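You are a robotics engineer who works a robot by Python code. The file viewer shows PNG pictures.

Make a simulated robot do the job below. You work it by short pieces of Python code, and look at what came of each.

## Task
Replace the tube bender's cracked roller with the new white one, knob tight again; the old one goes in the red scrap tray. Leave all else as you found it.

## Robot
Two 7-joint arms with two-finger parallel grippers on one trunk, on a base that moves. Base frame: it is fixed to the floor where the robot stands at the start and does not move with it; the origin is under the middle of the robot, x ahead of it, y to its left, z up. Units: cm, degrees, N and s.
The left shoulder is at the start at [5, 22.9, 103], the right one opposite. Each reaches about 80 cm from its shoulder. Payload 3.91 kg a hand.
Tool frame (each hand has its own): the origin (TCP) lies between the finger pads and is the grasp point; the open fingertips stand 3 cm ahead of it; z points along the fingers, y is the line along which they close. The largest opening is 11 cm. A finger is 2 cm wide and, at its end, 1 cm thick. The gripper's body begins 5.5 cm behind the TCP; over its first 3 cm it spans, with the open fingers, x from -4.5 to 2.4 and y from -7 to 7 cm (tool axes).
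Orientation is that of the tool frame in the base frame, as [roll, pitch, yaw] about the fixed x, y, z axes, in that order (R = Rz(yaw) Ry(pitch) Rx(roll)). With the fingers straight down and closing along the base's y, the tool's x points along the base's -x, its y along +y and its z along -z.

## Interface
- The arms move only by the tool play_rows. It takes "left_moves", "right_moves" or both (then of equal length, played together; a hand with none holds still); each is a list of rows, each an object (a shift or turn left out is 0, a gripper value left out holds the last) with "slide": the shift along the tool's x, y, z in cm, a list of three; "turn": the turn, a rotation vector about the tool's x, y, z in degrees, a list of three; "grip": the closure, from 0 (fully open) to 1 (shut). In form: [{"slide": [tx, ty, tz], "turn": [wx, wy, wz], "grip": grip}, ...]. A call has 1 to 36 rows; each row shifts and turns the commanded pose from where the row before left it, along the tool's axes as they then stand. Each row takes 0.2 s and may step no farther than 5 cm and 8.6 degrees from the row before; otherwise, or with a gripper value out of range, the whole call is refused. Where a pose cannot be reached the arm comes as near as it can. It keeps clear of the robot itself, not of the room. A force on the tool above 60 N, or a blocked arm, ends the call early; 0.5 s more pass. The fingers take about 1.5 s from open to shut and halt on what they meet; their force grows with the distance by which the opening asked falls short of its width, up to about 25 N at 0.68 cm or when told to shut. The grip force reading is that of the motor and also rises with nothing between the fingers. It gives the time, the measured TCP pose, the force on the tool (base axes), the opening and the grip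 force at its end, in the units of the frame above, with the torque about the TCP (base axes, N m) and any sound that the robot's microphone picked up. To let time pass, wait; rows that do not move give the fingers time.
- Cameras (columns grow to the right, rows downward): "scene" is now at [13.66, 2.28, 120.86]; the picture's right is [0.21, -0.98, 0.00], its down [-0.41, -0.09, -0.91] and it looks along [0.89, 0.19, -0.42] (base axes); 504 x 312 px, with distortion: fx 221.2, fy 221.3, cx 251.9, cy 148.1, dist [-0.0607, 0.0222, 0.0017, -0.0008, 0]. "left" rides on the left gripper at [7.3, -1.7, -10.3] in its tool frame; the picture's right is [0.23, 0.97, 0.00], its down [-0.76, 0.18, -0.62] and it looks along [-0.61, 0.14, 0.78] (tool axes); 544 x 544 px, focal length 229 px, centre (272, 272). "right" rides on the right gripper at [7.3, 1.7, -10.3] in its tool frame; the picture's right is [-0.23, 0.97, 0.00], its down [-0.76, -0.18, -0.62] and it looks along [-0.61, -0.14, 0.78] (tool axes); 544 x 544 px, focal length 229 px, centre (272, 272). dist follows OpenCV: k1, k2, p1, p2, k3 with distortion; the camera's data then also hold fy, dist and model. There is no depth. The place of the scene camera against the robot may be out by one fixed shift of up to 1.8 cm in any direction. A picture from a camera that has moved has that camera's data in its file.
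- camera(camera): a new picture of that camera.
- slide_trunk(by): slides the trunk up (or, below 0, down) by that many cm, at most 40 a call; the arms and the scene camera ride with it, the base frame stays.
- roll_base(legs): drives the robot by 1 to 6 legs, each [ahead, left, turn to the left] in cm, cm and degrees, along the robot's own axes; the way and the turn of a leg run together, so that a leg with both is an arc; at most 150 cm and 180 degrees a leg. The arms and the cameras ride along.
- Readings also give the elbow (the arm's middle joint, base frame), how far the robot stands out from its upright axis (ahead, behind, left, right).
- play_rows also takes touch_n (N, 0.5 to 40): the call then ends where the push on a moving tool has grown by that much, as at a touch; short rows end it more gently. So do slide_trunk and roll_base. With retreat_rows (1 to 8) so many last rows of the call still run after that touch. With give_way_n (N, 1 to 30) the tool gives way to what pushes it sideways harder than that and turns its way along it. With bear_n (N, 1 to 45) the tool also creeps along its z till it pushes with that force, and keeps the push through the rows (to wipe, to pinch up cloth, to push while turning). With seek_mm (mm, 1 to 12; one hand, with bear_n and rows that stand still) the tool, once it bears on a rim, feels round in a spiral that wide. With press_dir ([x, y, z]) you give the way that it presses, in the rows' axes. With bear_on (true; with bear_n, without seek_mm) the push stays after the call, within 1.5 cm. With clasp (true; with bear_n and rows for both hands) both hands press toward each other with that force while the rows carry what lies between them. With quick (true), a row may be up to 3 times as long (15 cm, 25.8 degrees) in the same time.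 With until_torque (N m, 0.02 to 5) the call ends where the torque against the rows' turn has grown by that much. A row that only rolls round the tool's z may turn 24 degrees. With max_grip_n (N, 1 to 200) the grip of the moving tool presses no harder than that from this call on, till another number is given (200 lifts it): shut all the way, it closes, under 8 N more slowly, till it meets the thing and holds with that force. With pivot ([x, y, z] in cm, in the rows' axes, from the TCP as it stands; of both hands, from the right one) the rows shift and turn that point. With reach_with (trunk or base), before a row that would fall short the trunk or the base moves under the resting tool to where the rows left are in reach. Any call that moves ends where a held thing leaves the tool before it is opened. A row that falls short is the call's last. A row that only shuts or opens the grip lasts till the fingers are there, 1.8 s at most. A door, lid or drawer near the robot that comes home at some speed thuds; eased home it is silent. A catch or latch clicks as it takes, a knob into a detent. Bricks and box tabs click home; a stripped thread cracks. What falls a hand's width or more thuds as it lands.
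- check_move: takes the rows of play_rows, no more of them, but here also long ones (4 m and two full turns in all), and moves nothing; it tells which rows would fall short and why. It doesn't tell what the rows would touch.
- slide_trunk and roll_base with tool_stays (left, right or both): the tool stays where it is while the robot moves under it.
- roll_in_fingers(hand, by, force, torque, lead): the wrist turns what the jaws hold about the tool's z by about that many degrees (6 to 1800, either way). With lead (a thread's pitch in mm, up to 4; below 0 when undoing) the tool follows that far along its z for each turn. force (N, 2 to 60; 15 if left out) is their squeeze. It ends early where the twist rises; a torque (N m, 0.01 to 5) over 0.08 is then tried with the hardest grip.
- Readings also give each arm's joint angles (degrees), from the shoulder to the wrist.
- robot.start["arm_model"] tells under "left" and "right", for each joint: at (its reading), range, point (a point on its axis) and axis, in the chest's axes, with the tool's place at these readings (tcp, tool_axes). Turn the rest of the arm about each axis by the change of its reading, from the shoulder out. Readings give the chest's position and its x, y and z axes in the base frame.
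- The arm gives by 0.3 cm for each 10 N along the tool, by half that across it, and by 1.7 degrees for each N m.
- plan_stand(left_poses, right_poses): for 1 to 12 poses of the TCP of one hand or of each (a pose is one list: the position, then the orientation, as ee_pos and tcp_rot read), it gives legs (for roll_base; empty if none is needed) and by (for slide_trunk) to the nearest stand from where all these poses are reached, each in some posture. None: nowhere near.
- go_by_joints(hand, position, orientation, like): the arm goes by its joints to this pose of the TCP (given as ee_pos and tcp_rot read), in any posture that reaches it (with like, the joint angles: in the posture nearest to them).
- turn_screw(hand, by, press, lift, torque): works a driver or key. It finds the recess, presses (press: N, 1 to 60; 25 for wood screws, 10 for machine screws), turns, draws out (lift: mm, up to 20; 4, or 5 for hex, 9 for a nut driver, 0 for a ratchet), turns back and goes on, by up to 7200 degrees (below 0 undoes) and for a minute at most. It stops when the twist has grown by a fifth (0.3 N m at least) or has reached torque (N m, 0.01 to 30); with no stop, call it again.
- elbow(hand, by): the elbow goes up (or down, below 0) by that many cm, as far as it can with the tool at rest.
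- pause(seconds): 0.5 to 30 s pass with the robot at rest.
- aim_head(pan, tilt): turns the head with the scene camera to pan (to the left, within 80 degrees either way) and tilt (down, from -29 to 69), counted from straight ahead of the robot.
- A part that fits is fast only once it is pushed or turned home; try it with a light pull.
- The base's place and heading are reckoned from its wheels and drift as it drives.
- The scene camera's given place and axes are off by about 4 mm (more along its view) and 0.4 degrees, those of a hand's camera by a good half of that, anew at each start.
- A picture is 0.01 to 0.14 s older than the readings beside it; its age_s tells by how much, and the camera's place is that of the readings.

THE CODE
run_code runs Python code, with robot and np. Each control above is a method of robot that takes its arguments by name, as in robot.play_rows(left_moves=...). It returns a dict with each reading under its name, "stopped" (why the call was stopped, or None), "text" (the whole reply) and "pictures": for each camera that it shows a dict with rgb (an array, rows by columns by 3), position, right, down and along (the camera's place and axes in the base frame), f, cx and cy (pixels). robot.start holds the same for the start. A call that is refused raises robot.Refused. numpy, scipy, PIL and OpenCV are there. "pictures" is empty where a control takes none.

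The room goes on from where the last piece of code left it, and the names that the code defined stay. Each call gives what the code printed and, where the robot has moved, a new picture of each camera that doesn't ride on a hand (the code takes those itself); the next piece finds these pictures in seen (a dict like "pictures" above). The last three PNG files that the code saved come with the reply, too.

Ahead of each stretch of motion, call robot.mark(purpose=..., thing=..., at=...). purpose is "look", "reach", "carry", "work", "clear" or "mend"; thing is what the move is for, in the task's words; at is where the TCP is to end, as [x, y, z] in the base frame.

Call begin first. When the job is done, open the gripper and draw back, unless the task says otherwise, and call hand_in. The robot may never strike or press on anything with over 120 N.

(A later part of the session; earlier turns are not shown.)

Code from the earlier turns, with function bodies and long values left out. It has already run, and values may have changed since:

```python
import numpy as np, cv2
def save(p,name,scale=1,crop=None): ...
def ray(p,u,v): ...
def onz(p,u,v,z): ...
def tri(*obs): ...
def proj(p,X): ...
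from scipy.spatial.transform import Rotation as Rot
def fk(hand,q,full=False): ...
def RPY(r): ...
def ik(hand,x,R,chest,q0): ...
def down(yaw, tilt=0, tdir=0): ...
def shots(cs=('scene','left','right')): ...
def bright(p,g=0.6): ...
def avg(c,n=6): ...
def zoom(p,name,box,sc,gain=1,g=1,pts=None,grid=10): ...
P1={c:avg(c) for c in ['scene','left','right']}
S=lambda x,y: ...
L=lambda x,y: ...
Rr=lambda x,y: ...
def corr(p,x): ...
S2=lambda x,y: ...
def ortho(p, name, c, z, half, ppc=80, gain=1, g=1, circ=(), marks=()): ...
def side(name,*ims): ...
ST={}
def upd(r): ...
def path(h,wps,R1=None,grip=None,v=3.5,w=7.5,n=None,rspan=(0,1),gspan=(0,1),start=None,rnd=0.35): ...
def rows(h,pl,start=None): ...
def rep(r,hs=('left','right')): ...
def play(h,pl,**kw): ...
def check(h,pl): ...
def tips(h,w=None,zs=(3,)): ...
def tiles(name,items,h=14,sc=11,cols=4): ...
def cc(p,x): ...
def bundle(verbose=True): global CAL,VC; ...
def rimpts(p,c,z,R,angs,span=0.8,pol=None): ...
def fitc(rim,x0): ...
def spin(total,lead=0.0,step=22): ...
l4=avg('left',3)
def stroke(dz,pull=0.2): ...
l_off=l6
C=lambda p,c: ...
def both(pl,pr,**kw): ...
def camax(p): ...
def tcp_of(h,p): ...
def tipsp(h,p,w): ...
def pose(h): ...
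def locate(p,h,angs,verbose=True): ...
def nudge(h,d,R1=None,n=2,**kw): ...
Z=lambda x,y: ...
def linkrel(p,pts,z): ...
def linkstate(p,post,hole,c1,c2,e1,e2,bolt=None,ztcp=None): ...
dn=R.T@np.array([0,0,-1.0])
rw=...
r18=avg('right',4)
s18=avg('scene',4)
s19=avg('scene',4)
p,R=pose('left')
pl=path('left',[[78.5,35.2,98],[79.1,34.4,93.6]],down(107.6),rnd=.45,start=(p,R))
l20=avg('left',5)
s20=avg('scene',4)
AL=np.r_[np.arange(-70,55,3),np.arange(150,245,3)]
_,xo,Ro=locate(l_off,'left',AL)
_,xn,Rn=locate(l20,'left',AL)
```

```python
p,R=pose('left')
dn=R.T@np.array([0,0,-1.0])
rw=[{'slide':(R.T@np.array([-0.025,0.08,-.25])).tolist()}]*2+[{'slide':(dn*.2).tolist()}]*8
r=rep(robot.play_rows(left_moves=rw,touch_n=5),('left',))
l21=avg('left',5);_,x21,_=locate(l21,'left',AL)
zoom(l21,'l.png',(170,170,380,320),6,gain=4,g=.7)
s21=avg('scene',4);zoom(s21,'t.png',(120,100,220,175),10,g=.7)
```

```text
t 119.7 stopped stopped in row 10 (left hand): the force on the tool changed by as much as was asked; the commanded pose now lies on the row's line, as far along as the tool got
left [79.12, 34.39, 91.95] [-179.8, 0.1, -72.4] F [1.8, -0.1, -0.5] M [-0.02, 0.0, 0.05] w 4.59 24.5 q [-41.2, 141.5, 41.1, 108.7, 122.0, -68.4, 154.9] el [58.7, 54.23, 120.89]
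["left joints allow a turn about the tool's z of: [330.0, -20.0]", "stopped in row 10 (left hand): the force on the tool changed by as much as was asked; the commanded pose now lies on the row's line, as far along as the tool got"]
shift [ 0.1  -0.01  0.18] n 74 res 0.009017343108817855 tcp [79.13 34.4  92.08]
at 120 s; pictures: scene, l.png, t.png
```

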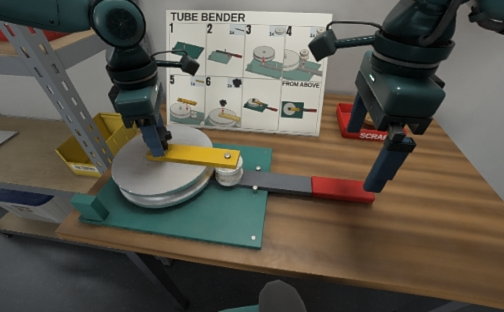

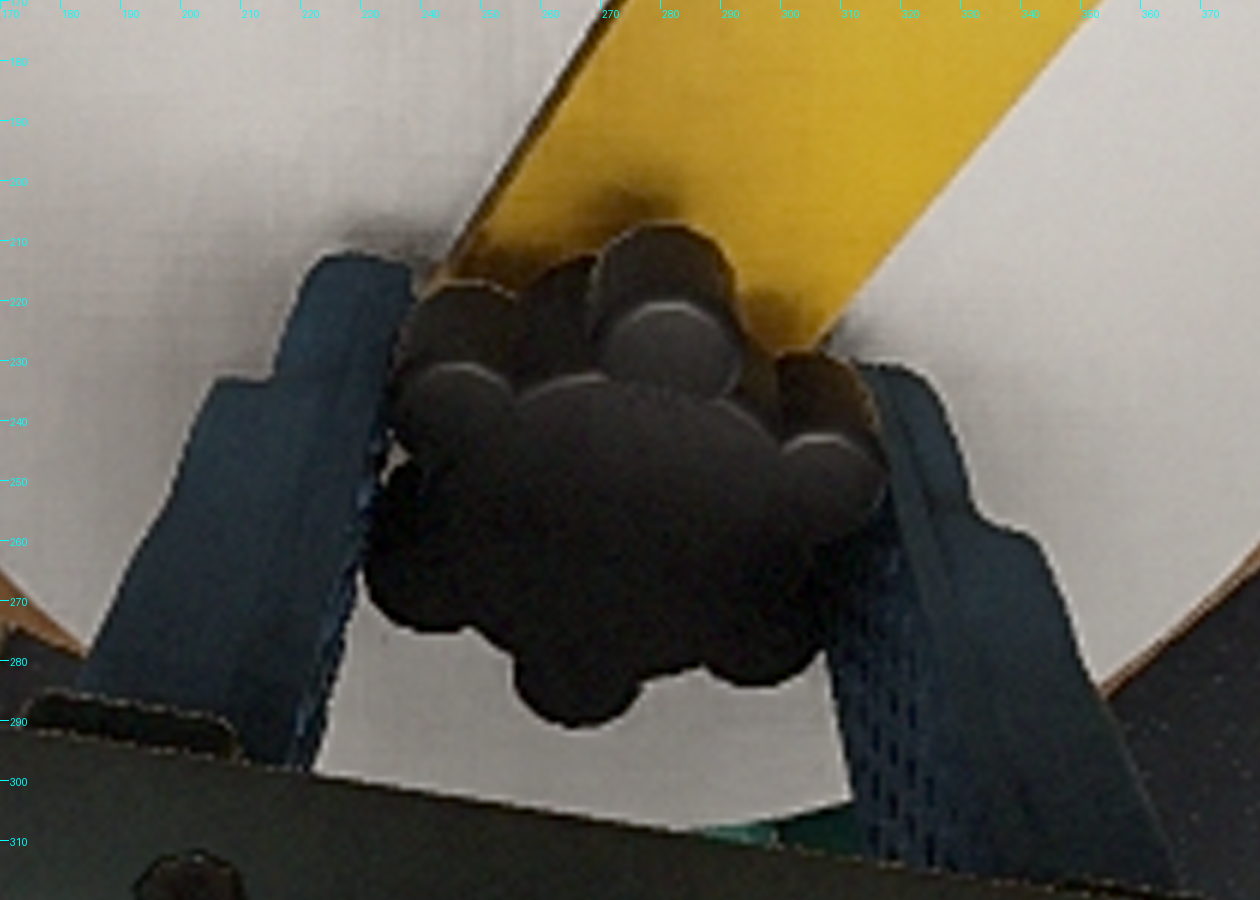

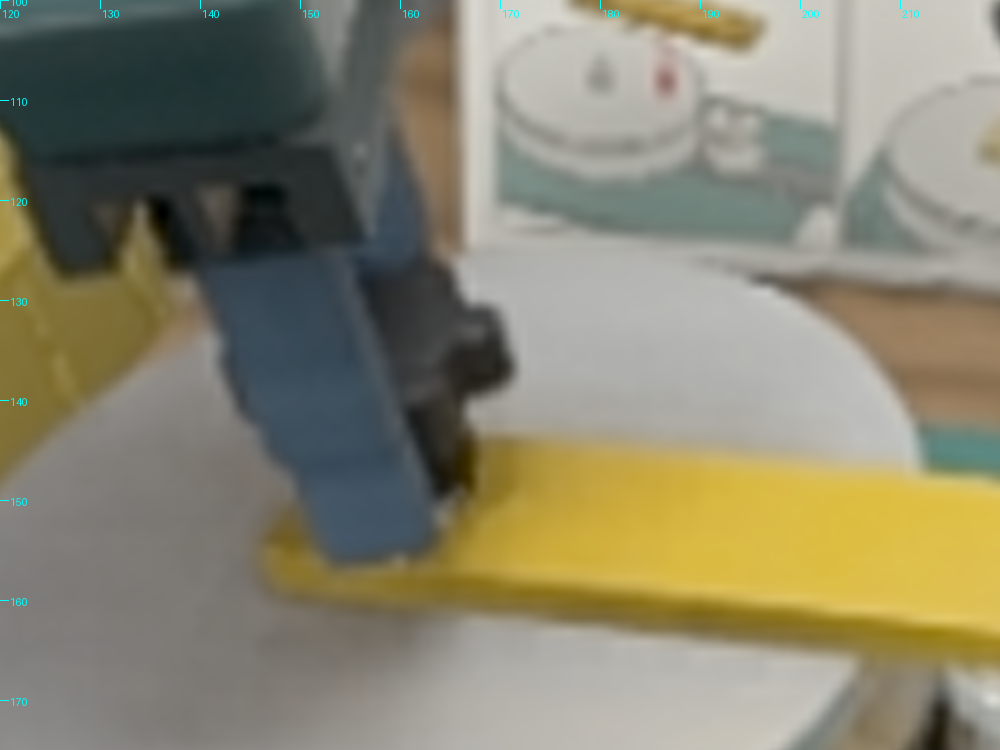

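```python
robot.mark(purpose='work',thing='knob',at=[79.13,34.4,91.2])
rw=[{'slide':[0,0,0.15]}]+spin(300,0.175,23.5)+[{'slide':[0,0,-0.4]},{},{}]
r=rep(robot.play_rows(left_moves=rw,until_torque=0.3),('left',))
l22=avg('left',4);_,x22,_=locate(l22,'left',np.r_[np.arange(-75,-30,3),np.arange(-30,110,3),np.arange(235,260,3)])
zoom(l22,'l.png',(170,170,380,320),6,gain=4,g=.7)
```

```text
t 123.3 stopped None
left [79.1, 34.43, 91.81] [180.0, 0.1, -12.6] F [0.8, -4.0, -4.5] M [-0.01, -0.07, 0.04] w 4.59 24.9 q [-55.6, 132.9, 61.0, 108.7, 110.9, -80.9, -138.9] el [59.96, 57.12, 114.82]
["left joints allow a turn about the tool's z of: [30.0, -320.0]"]
shift [ 0.05 -0.07  0.13] n 71 res 0.008341908737815373 tcp [79.13 34.42 91.96]
at 123 s; pictures: scene, l.png
```

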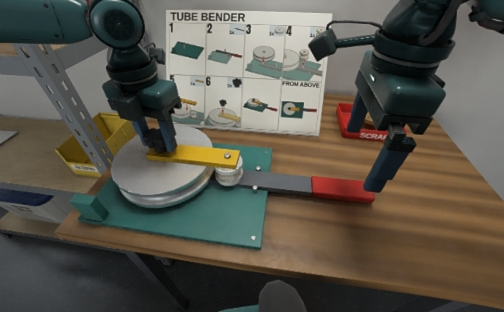

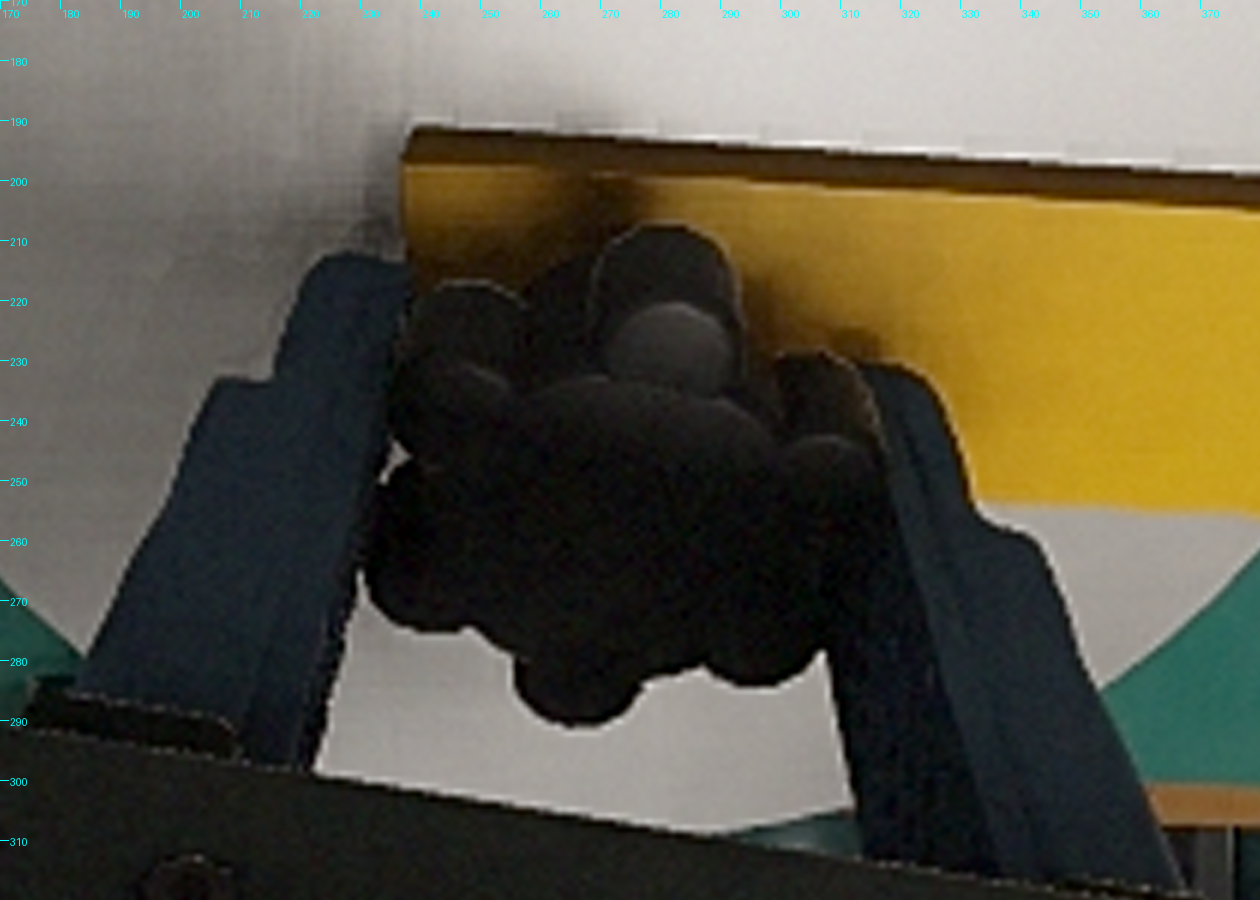

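```python
done=300
def back(dz=0.0,ang=300):
    rw=[{'grip':0.46}]+spin(-ang,0,23.5);rw[1]['slide']=[0,0,dz]
    return rep(robot.play_rows(left_moves=rw+[{'grip':1.0}]),('left',))
for i in range(3):
    back(0.2 if i==0 else 0)
    r=rep(robot.play_rows(left_moves=spin(300,0.16,23.5),until_torque=0.25),('left',))
    if r['stopped']:break
    done+=300
    if np.linalg.norm(r['left_ft_force'])>14 or abs(r['left_width']-4.6)>.15:break
print(done)
l23=avg('left',4);_,x23,_=locate(l23,'left',np.r_[np.arange(-75,110,3),np.arange(235,260,3)])
zoom(l23,'l.png',(170,170,380,320),6,gain=4,g=.7)
```

```text
t 128.4 stopped None
left [79.11, 34.57, 91.84] [179.8, 0.0, -72.2] F [-0.1, 0.3, 0.1] M [0.02, -0.08, -0.02] w 4.59 24.3 q [-41.6, 141.2, 41.4, 108.5, 122.1, -68.9, 155.0] el [58.25, 54.29, 120.91]
["left joints allow a turn about the tool's z of: [330.0, -20.0]"]
t 131.6 stopped None
left [79.04, 34.38, 91.7] [179.8, 0.2, -12.5] F [0.3, -3.3, 0.1] M [0.03, 0.01, 0.05] w 4.59 24.4 q [-55.6, 132.8, 60.8, 108.7, 111.1, -80.7, -139.0] el [59.82, 57.5, 115.09]
["left joints allow a turn about the tool's z of: [30.0, -320.0]"]
t 136.3 stopped None
left [79.12, 34.5, 91.58] [-179.8, 0.0, -72.4] F [-2.4, -0.3, 0.0] M [0.1, -0.59, 0.05] w 4.59 25.2 q [-41.1, 141.7, 40.4, 108.9, 122.2, -67.7, 154.7] el [58.92, 53.95, 120.91]
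["left joints allow a turn about the tool's z of: [330.0, -20.0]"]
t 139.5 stopped None
left [79.07, 34.39, 91.68] [-179.9, 0.2, -12.3] F [1.1, -2.8, 0.0] M [0.0, 0.0, 0.08] w 4.59 24.8 q [-55.6, 133.0, 60.3, 108.9, 110.7, -80.3, -138.6] el [59.85, 57.22, 114.98]
["left joints allow a turn about the tool's z of: [30.0, -320.0]"]
t 144.1 stopped None
left [79.13, 34.43, 91.62] [179.8, 0.0, -72.3] F [-0.3, 0.7, 0.8] M [0.01, -0.05, 0.02] w 4.59 25.1 q [-42.5, 140.7, 42.2, 108.7, 121.1, -69.0, 155.5] el [58.93, 54.43, 120.74]
["left joints allow a turn about the tool's z of: [330.0, -20.0]"]
t 147.3 stopped None
left [79.02, 34.41, 91.34] [179.9, 0.0, -12.5] F [0.5, -2.1, -0.3] M [-0.01, 0.06, 0.0] w 4.59 24.5 q [-54.0, 133.6, 57.9, 109.0, 111.8, -78.6, -139.4] el [60.01, 57.0, 115.39]
["left joints allow a turn about the tool's z of: [30.0, -320.0]"]
1200
shift [0.08 0.   0.11] n 71 res 0.010827699992537632 tcp [79.08 34.43 91.56]
at 147 s; pictures: scene, l.png
```

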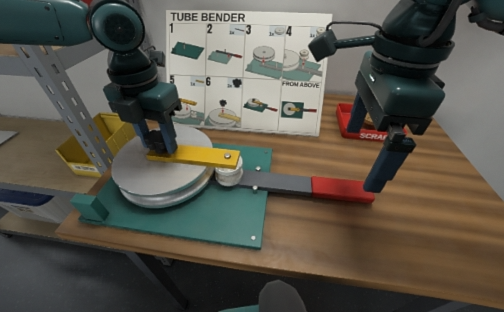

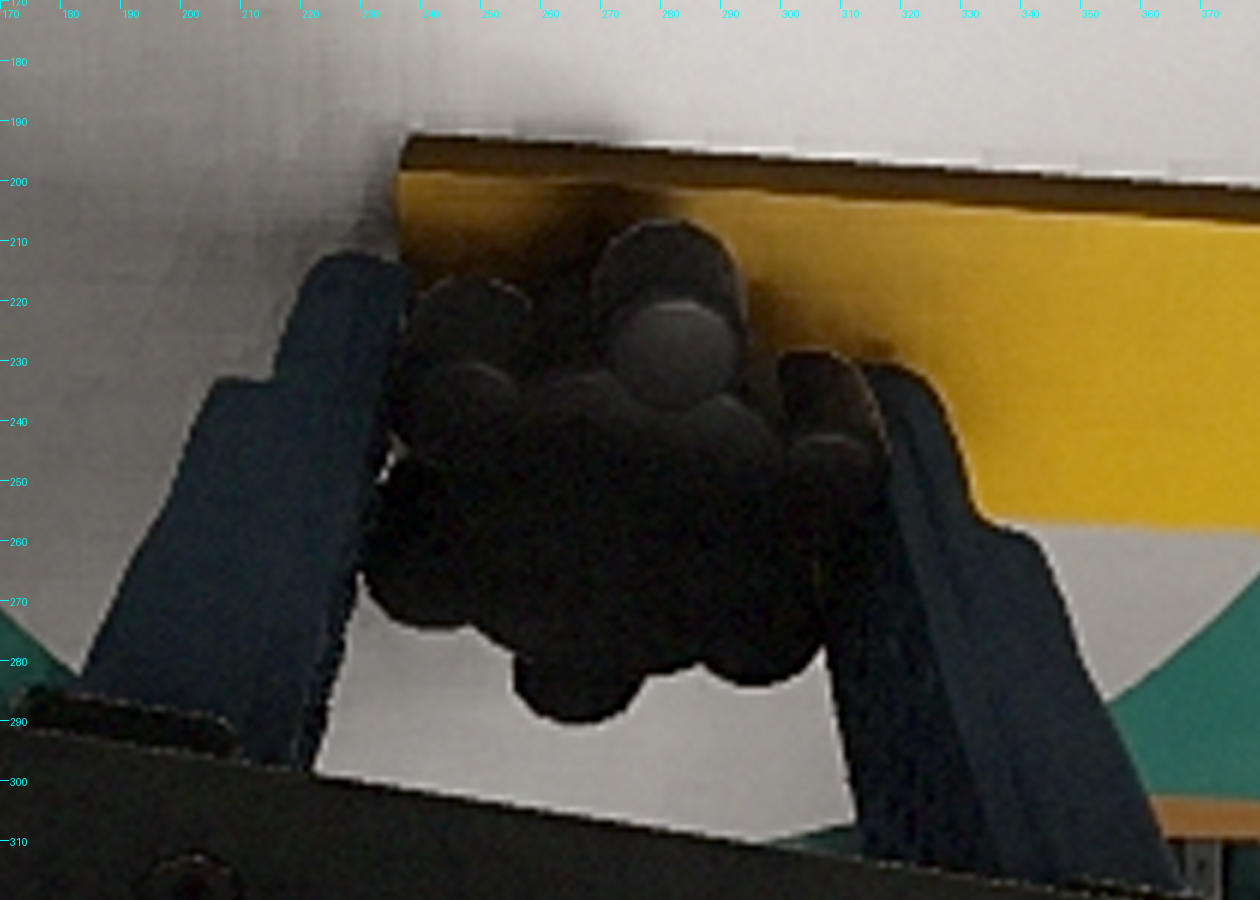

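```python
back(0.0)
angs=[12,23,23,23,20,15]+[10]*18+[4]
rw=[{'turn':[0,0,a],'slide':[0,0,a/360*.16]} for a in angs]
y0=ST['left_tcp_rot'][2]
r=rep(robot.play_rows(left_moves=rw,until_torque=0.2),('left',))
turned=(y0-ST['left_tcp_rot'][2])%360;done+=turned;print(turned,done)
l24=avg('left',4)
zoom(l24,'l.png',(170,170,380,320),6,gain=4,g=.7)
```

```text
t 151.9 stopped None
left [79.11, 34.51, 91.2] [180.0, 0.0, -72.2] F [0.5, 0.9, 0.1] M [-0.02, -0.02, -0.01] w 4.59 25.0 q [-41.8, 141.3, 41.0, 108.7, 121.8, -68.1, 155.1] el [58.91, 54.26, 120.88]
["left joints allow a turn about the tool's z of: [330.0, -20.0]"]
t 156.0 stopped stopped in row 19 (left hand): the torque grew by the amount asked; the commanded pose is now the measured one
left [79.19, 34.32, 91.29] [179.8, 0.1, 61.3] F [0.8, -0.6, 0.4] M [-0.03, 0.03, -0.28] w 4.59 25.1 q [-53.4, 134.0, 57.1, 109.0, 112.1, -77.9, -65.4] el [60.02, 57.07, 115.79]
["left joints allow a turn about the tool's z of: [110.0, -240.0]", 'stopped in row 19 (left hand): the torque grew by the amount asked; the commanded pose is now the measured one']
226.5 1426.5
at 156 s; pictures: scene, l.png
```

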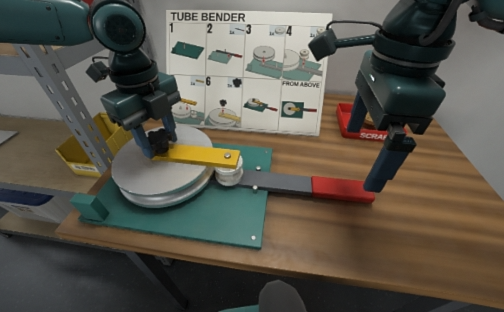

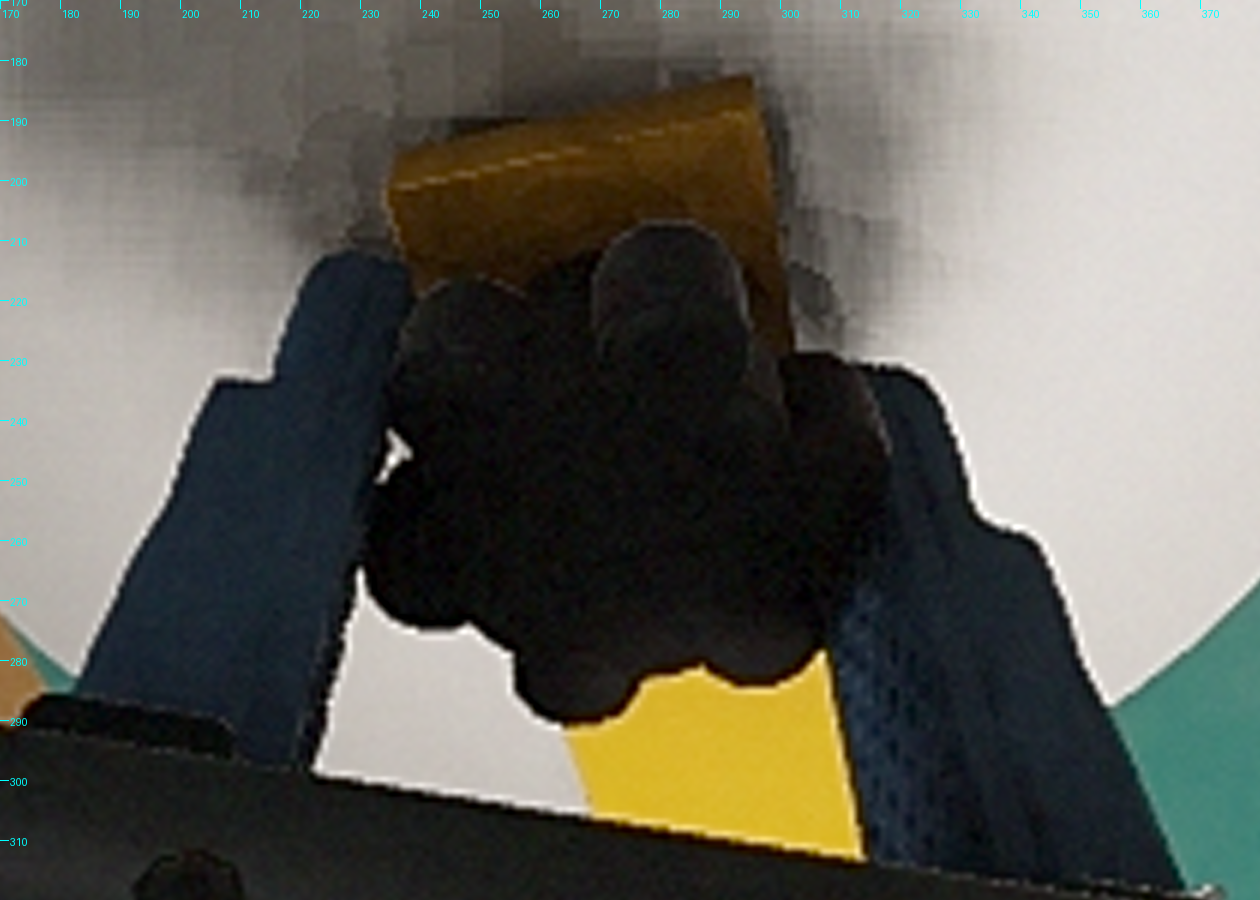

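```python
y0=ST['left_tcp_rot'][2]
r=rep(robot.play_rows(left_moves=[{'turn':[0,0,2.5]}]*6+[{},{}],until_torque=1.0),('left',))
turned=(y0-ST['left_tcp_rot'][2])%360;done+=turned;print(turned,done)
l25=avg('left',4)
zoom(l25,'l.png',(170,170,380,320),6,gain=4,g=.7)
```

```text
t 157.7 stopped None
left [79.18, 34.33, 91.29] [179.9, 0.2, 47.6] F [0.2, -0.3, 0.4] M [0.0, 0.04, 0.37] w 4.59 25.4 q [-54.2, 133.6, 58.1, 109.0, 111.6, -78.5, -79.1] el [60.2, 57.04, 115.37]
["left joints allow a turn about the tool's z of: [90.0, -260.0]"]
13.699999999999996 1440.2
at 158 s; pictures: scene, l.png
```

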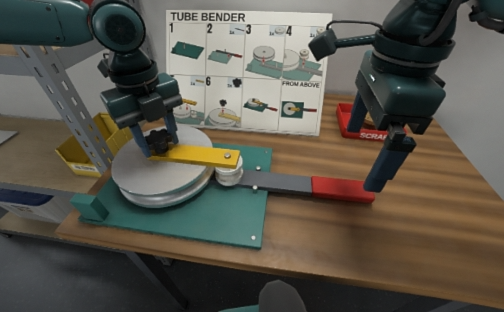

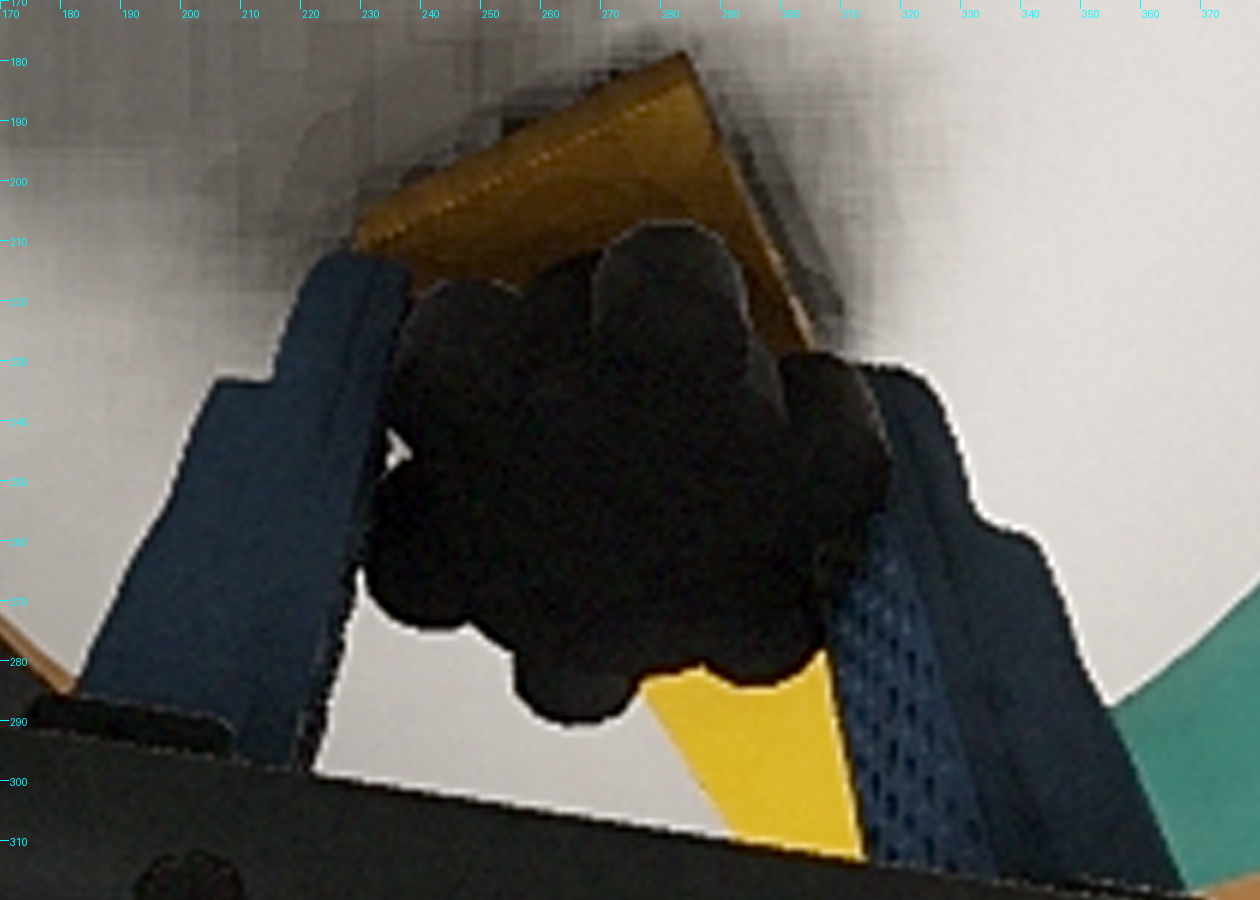

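```python
y0=ST['left_tcp_rot'][2]
r=rep(robot.play_rows(left_moves=[{'turn':[0,0,2.5]}]*8+[{},{}],until_torque=0.3),('left',))
turned=(y0-ST['left_tcp_rot'][2])%360;done+=turned;print(turned,done)
l26=avg('left',4)
zoom(l26,'l.png',(170,170,380,320),6,gain=4,g=.7)
```

```text
t 158.5 stopped stopped in row 2 (left hand): the torque grew by the amount asked; the commanded pose is now the measured one
left [79.21, 34.36, 91.29] [179.9, 0.2, 46.7] F [0.3, -0.5, -1.2] M [0.04, 0.02, -0.16] w 4.59 25.0 q [-54.1, 133.7, 58.0, 108.9, 111.7, -78.5, -80.1] el [60.2, 57.04, 115.37]
["left joints allow a turn about the tool's z of: [90.0, -260.0]", 'stopped in row 2 (left hand): the torque grew by the amount asked; the commanded pose is now the measured one']
0.8999999999999986 1441.1000000000001
at 159 s; pictures: scene, l.png
```

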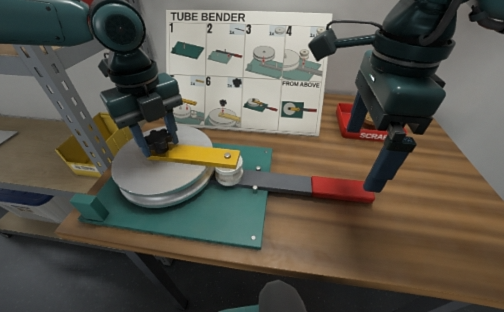

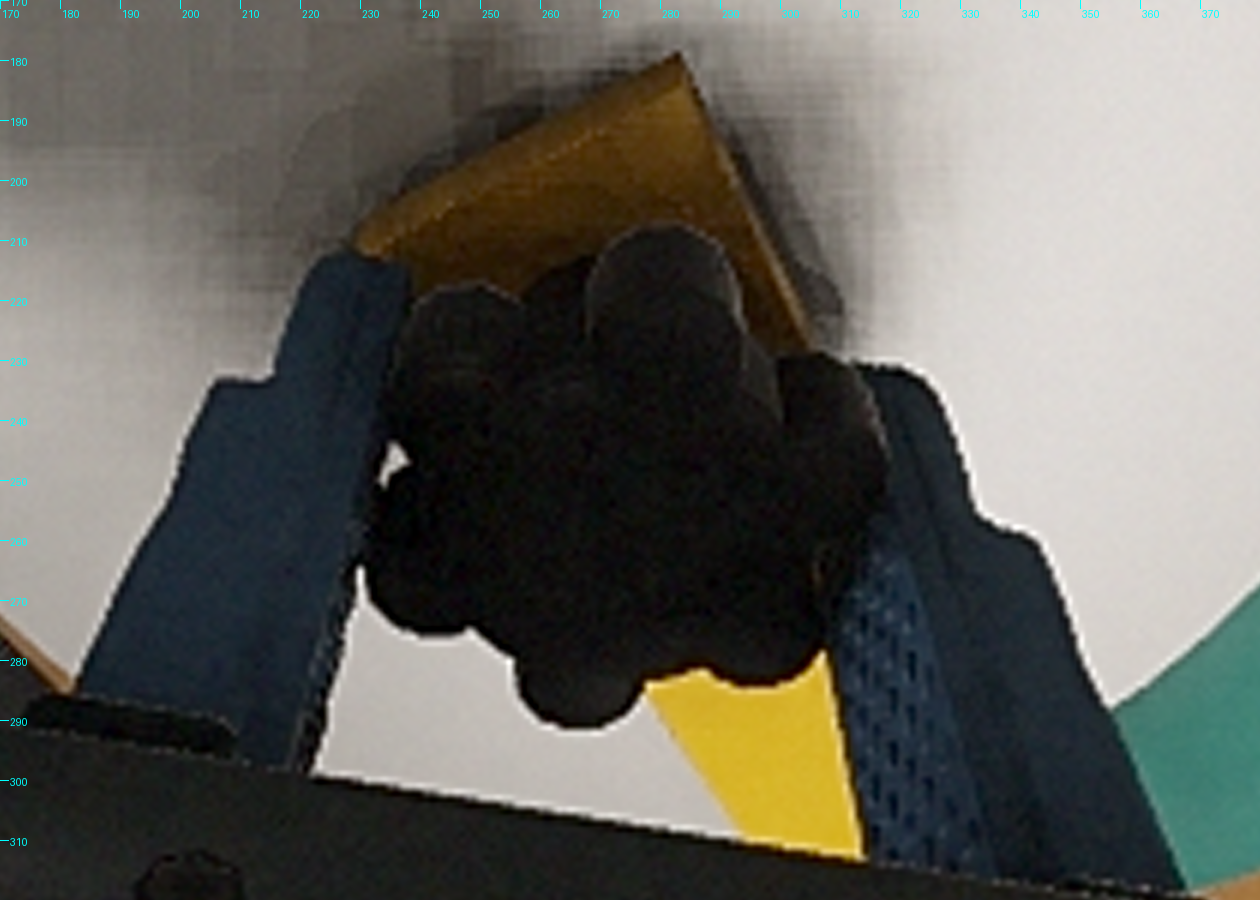

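```python
robot.mark(purpose='clear',thing='knob',at=[68,42,104])
rep(robot.play_rows(left_moves=[{'grip':0.4}]),('left',))
p,R=pose('left')
pl=path('left',[[p[0],p[1],100],[68,42,104]],grip=0.0,gspan=(.25,1),rnd=.45,start=(p,R))
check('left',pl)
play('left',pl)
sf=avg('scene',6)
save(sf,'s.png',3)
side('k.png',ortho(C(sf,'scene'),None,(81,29),87.65,12,ppc=28),ortho(C(P1['scene'],'scene'),None,(81,29),87.65,12,ppc=28))
zoom(sf,'t.png',(130,115,270,200),10)
```

```text
t 159.3 stopped None
left [79.2, 34.36, 91.29] [179.9, 0.2, 47.2] F [-0.5, 0.9, 0.4] M [-0.02, -0.01, 0.0] w 6.61 0.1 q [-54.0, 133.7, 57.9, 108.9, 111.8, -78.5, -79.6] el [60.2, 57.04, 115.37]
["left joints allow a turn about the tool's z of: [90.0, -260.0]"]
every row is in reach
t 161.5 stopped None
left [67.97, 41.99, 104.01] [179.9, 0.1, 47.2] F [-0.5, -0.4, -1.0] M [-0.02, 0.0, 0.01] w 10.94 0.2 q [-30.3, 113.1, 62.8, 119.9, 123.3, -104.0, -81.4] el [48.63, 63.36, 114.71]
["left joints allow a turn about the tool's z of: [90.0, -280.0]"]
at 161 s; pictures: scene, s.png, k.png, t.png
```

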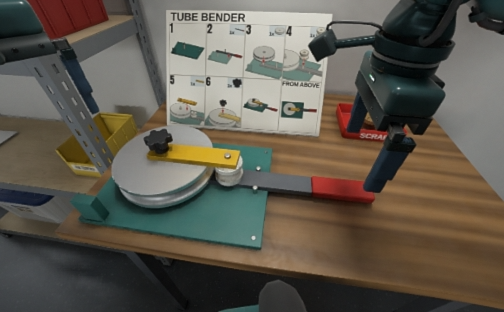

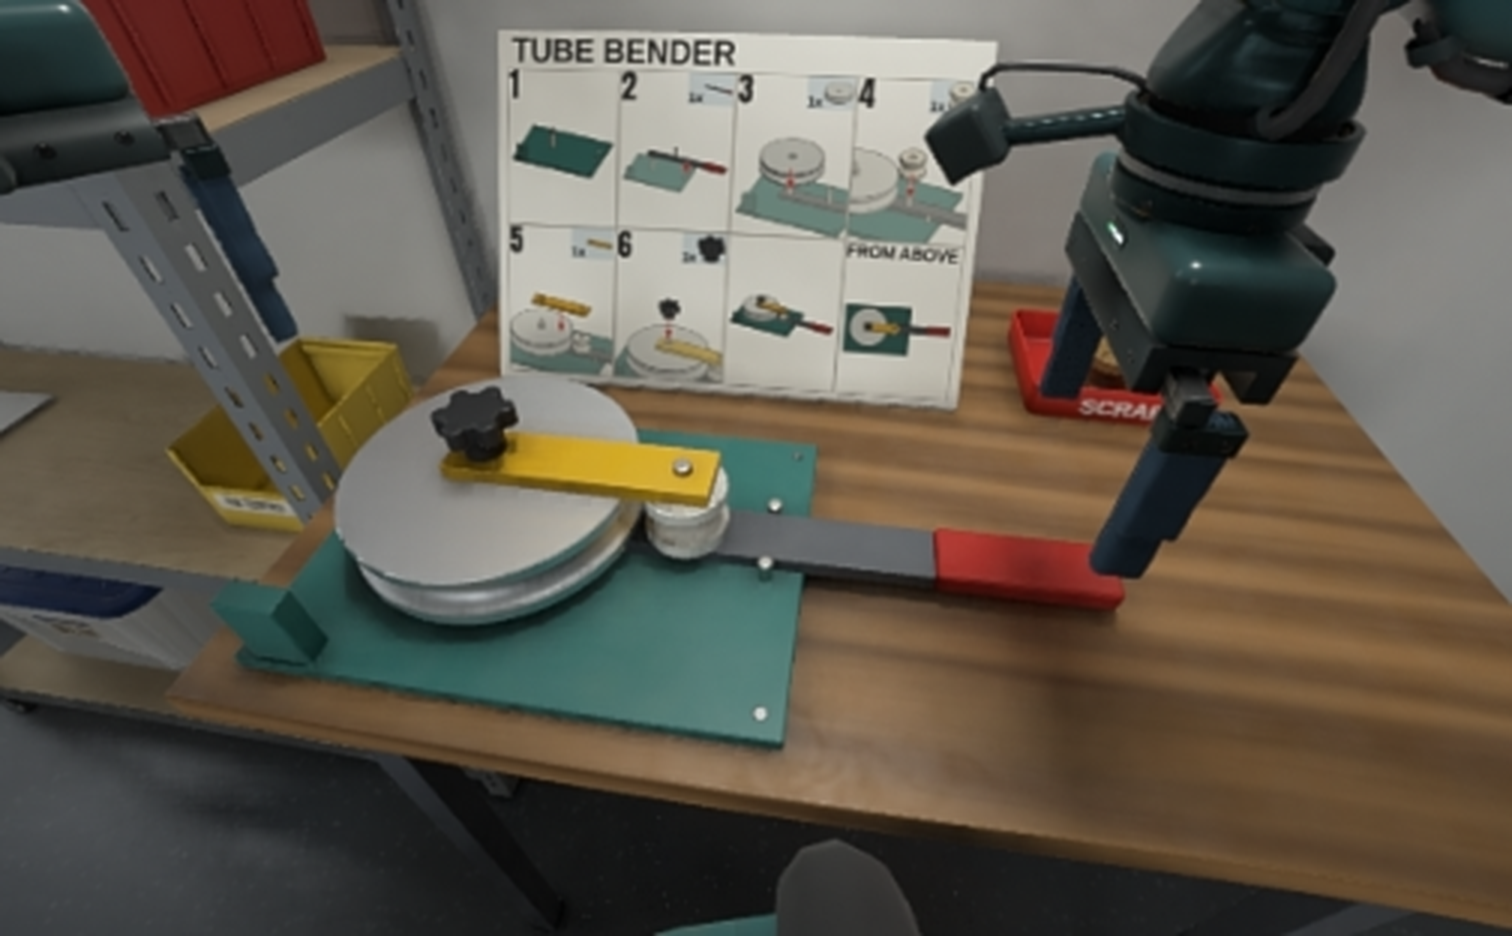

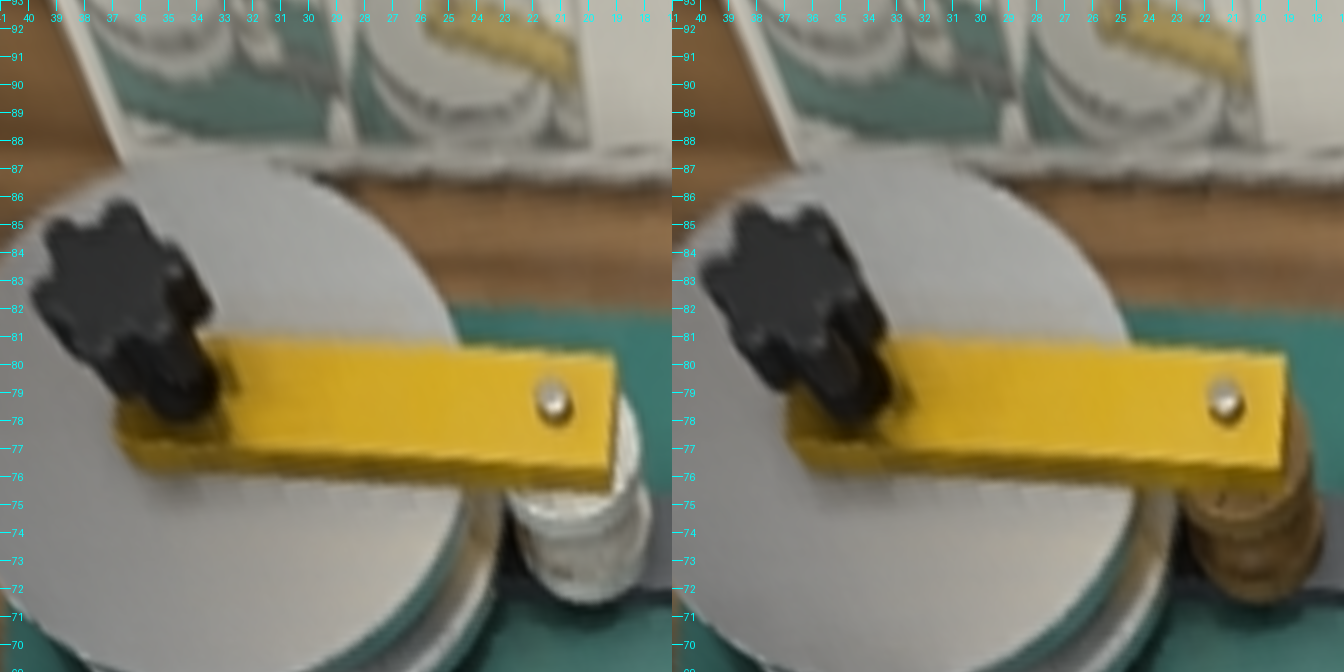

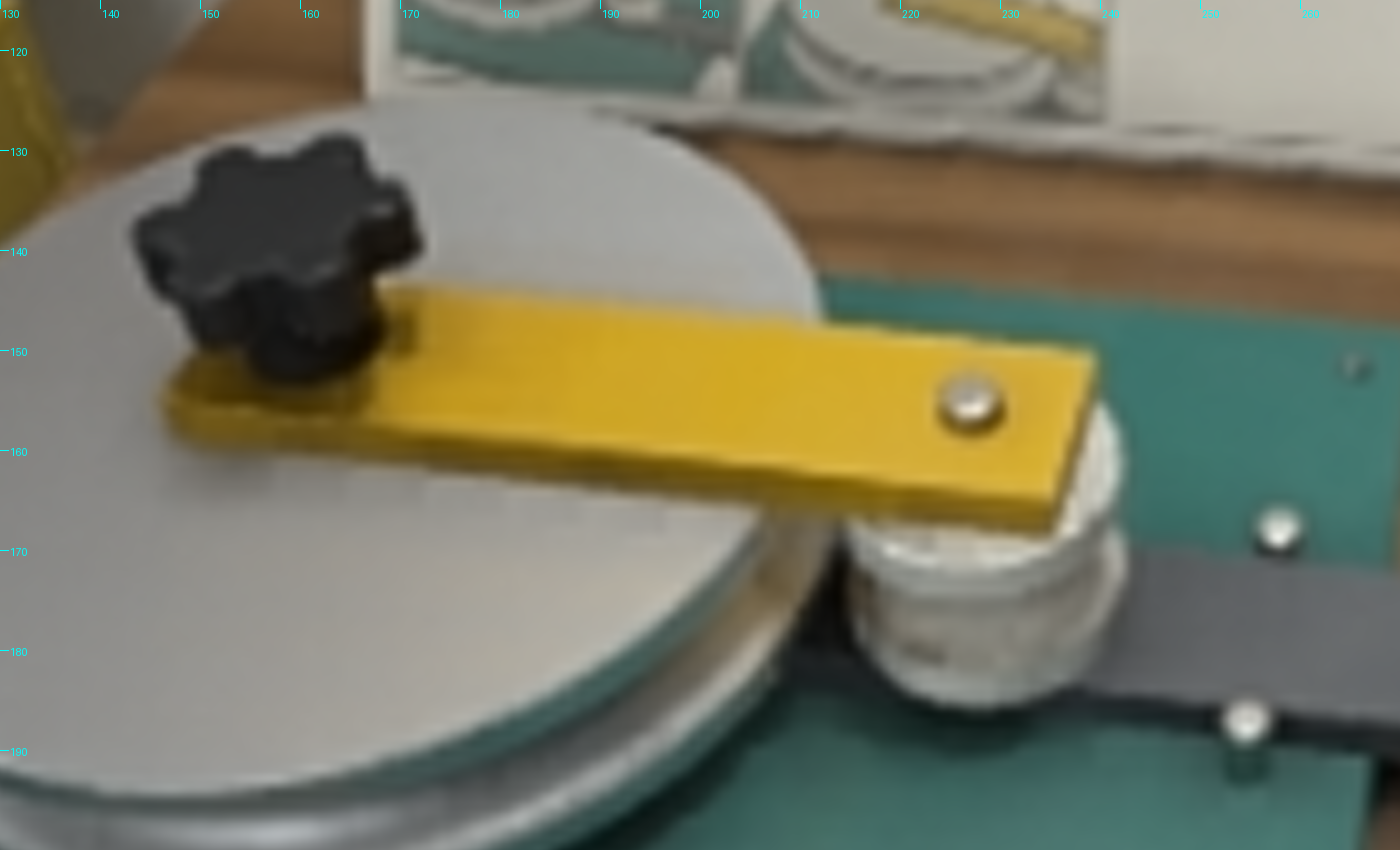

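Request:
hand_in()

```text
Handed in.
```

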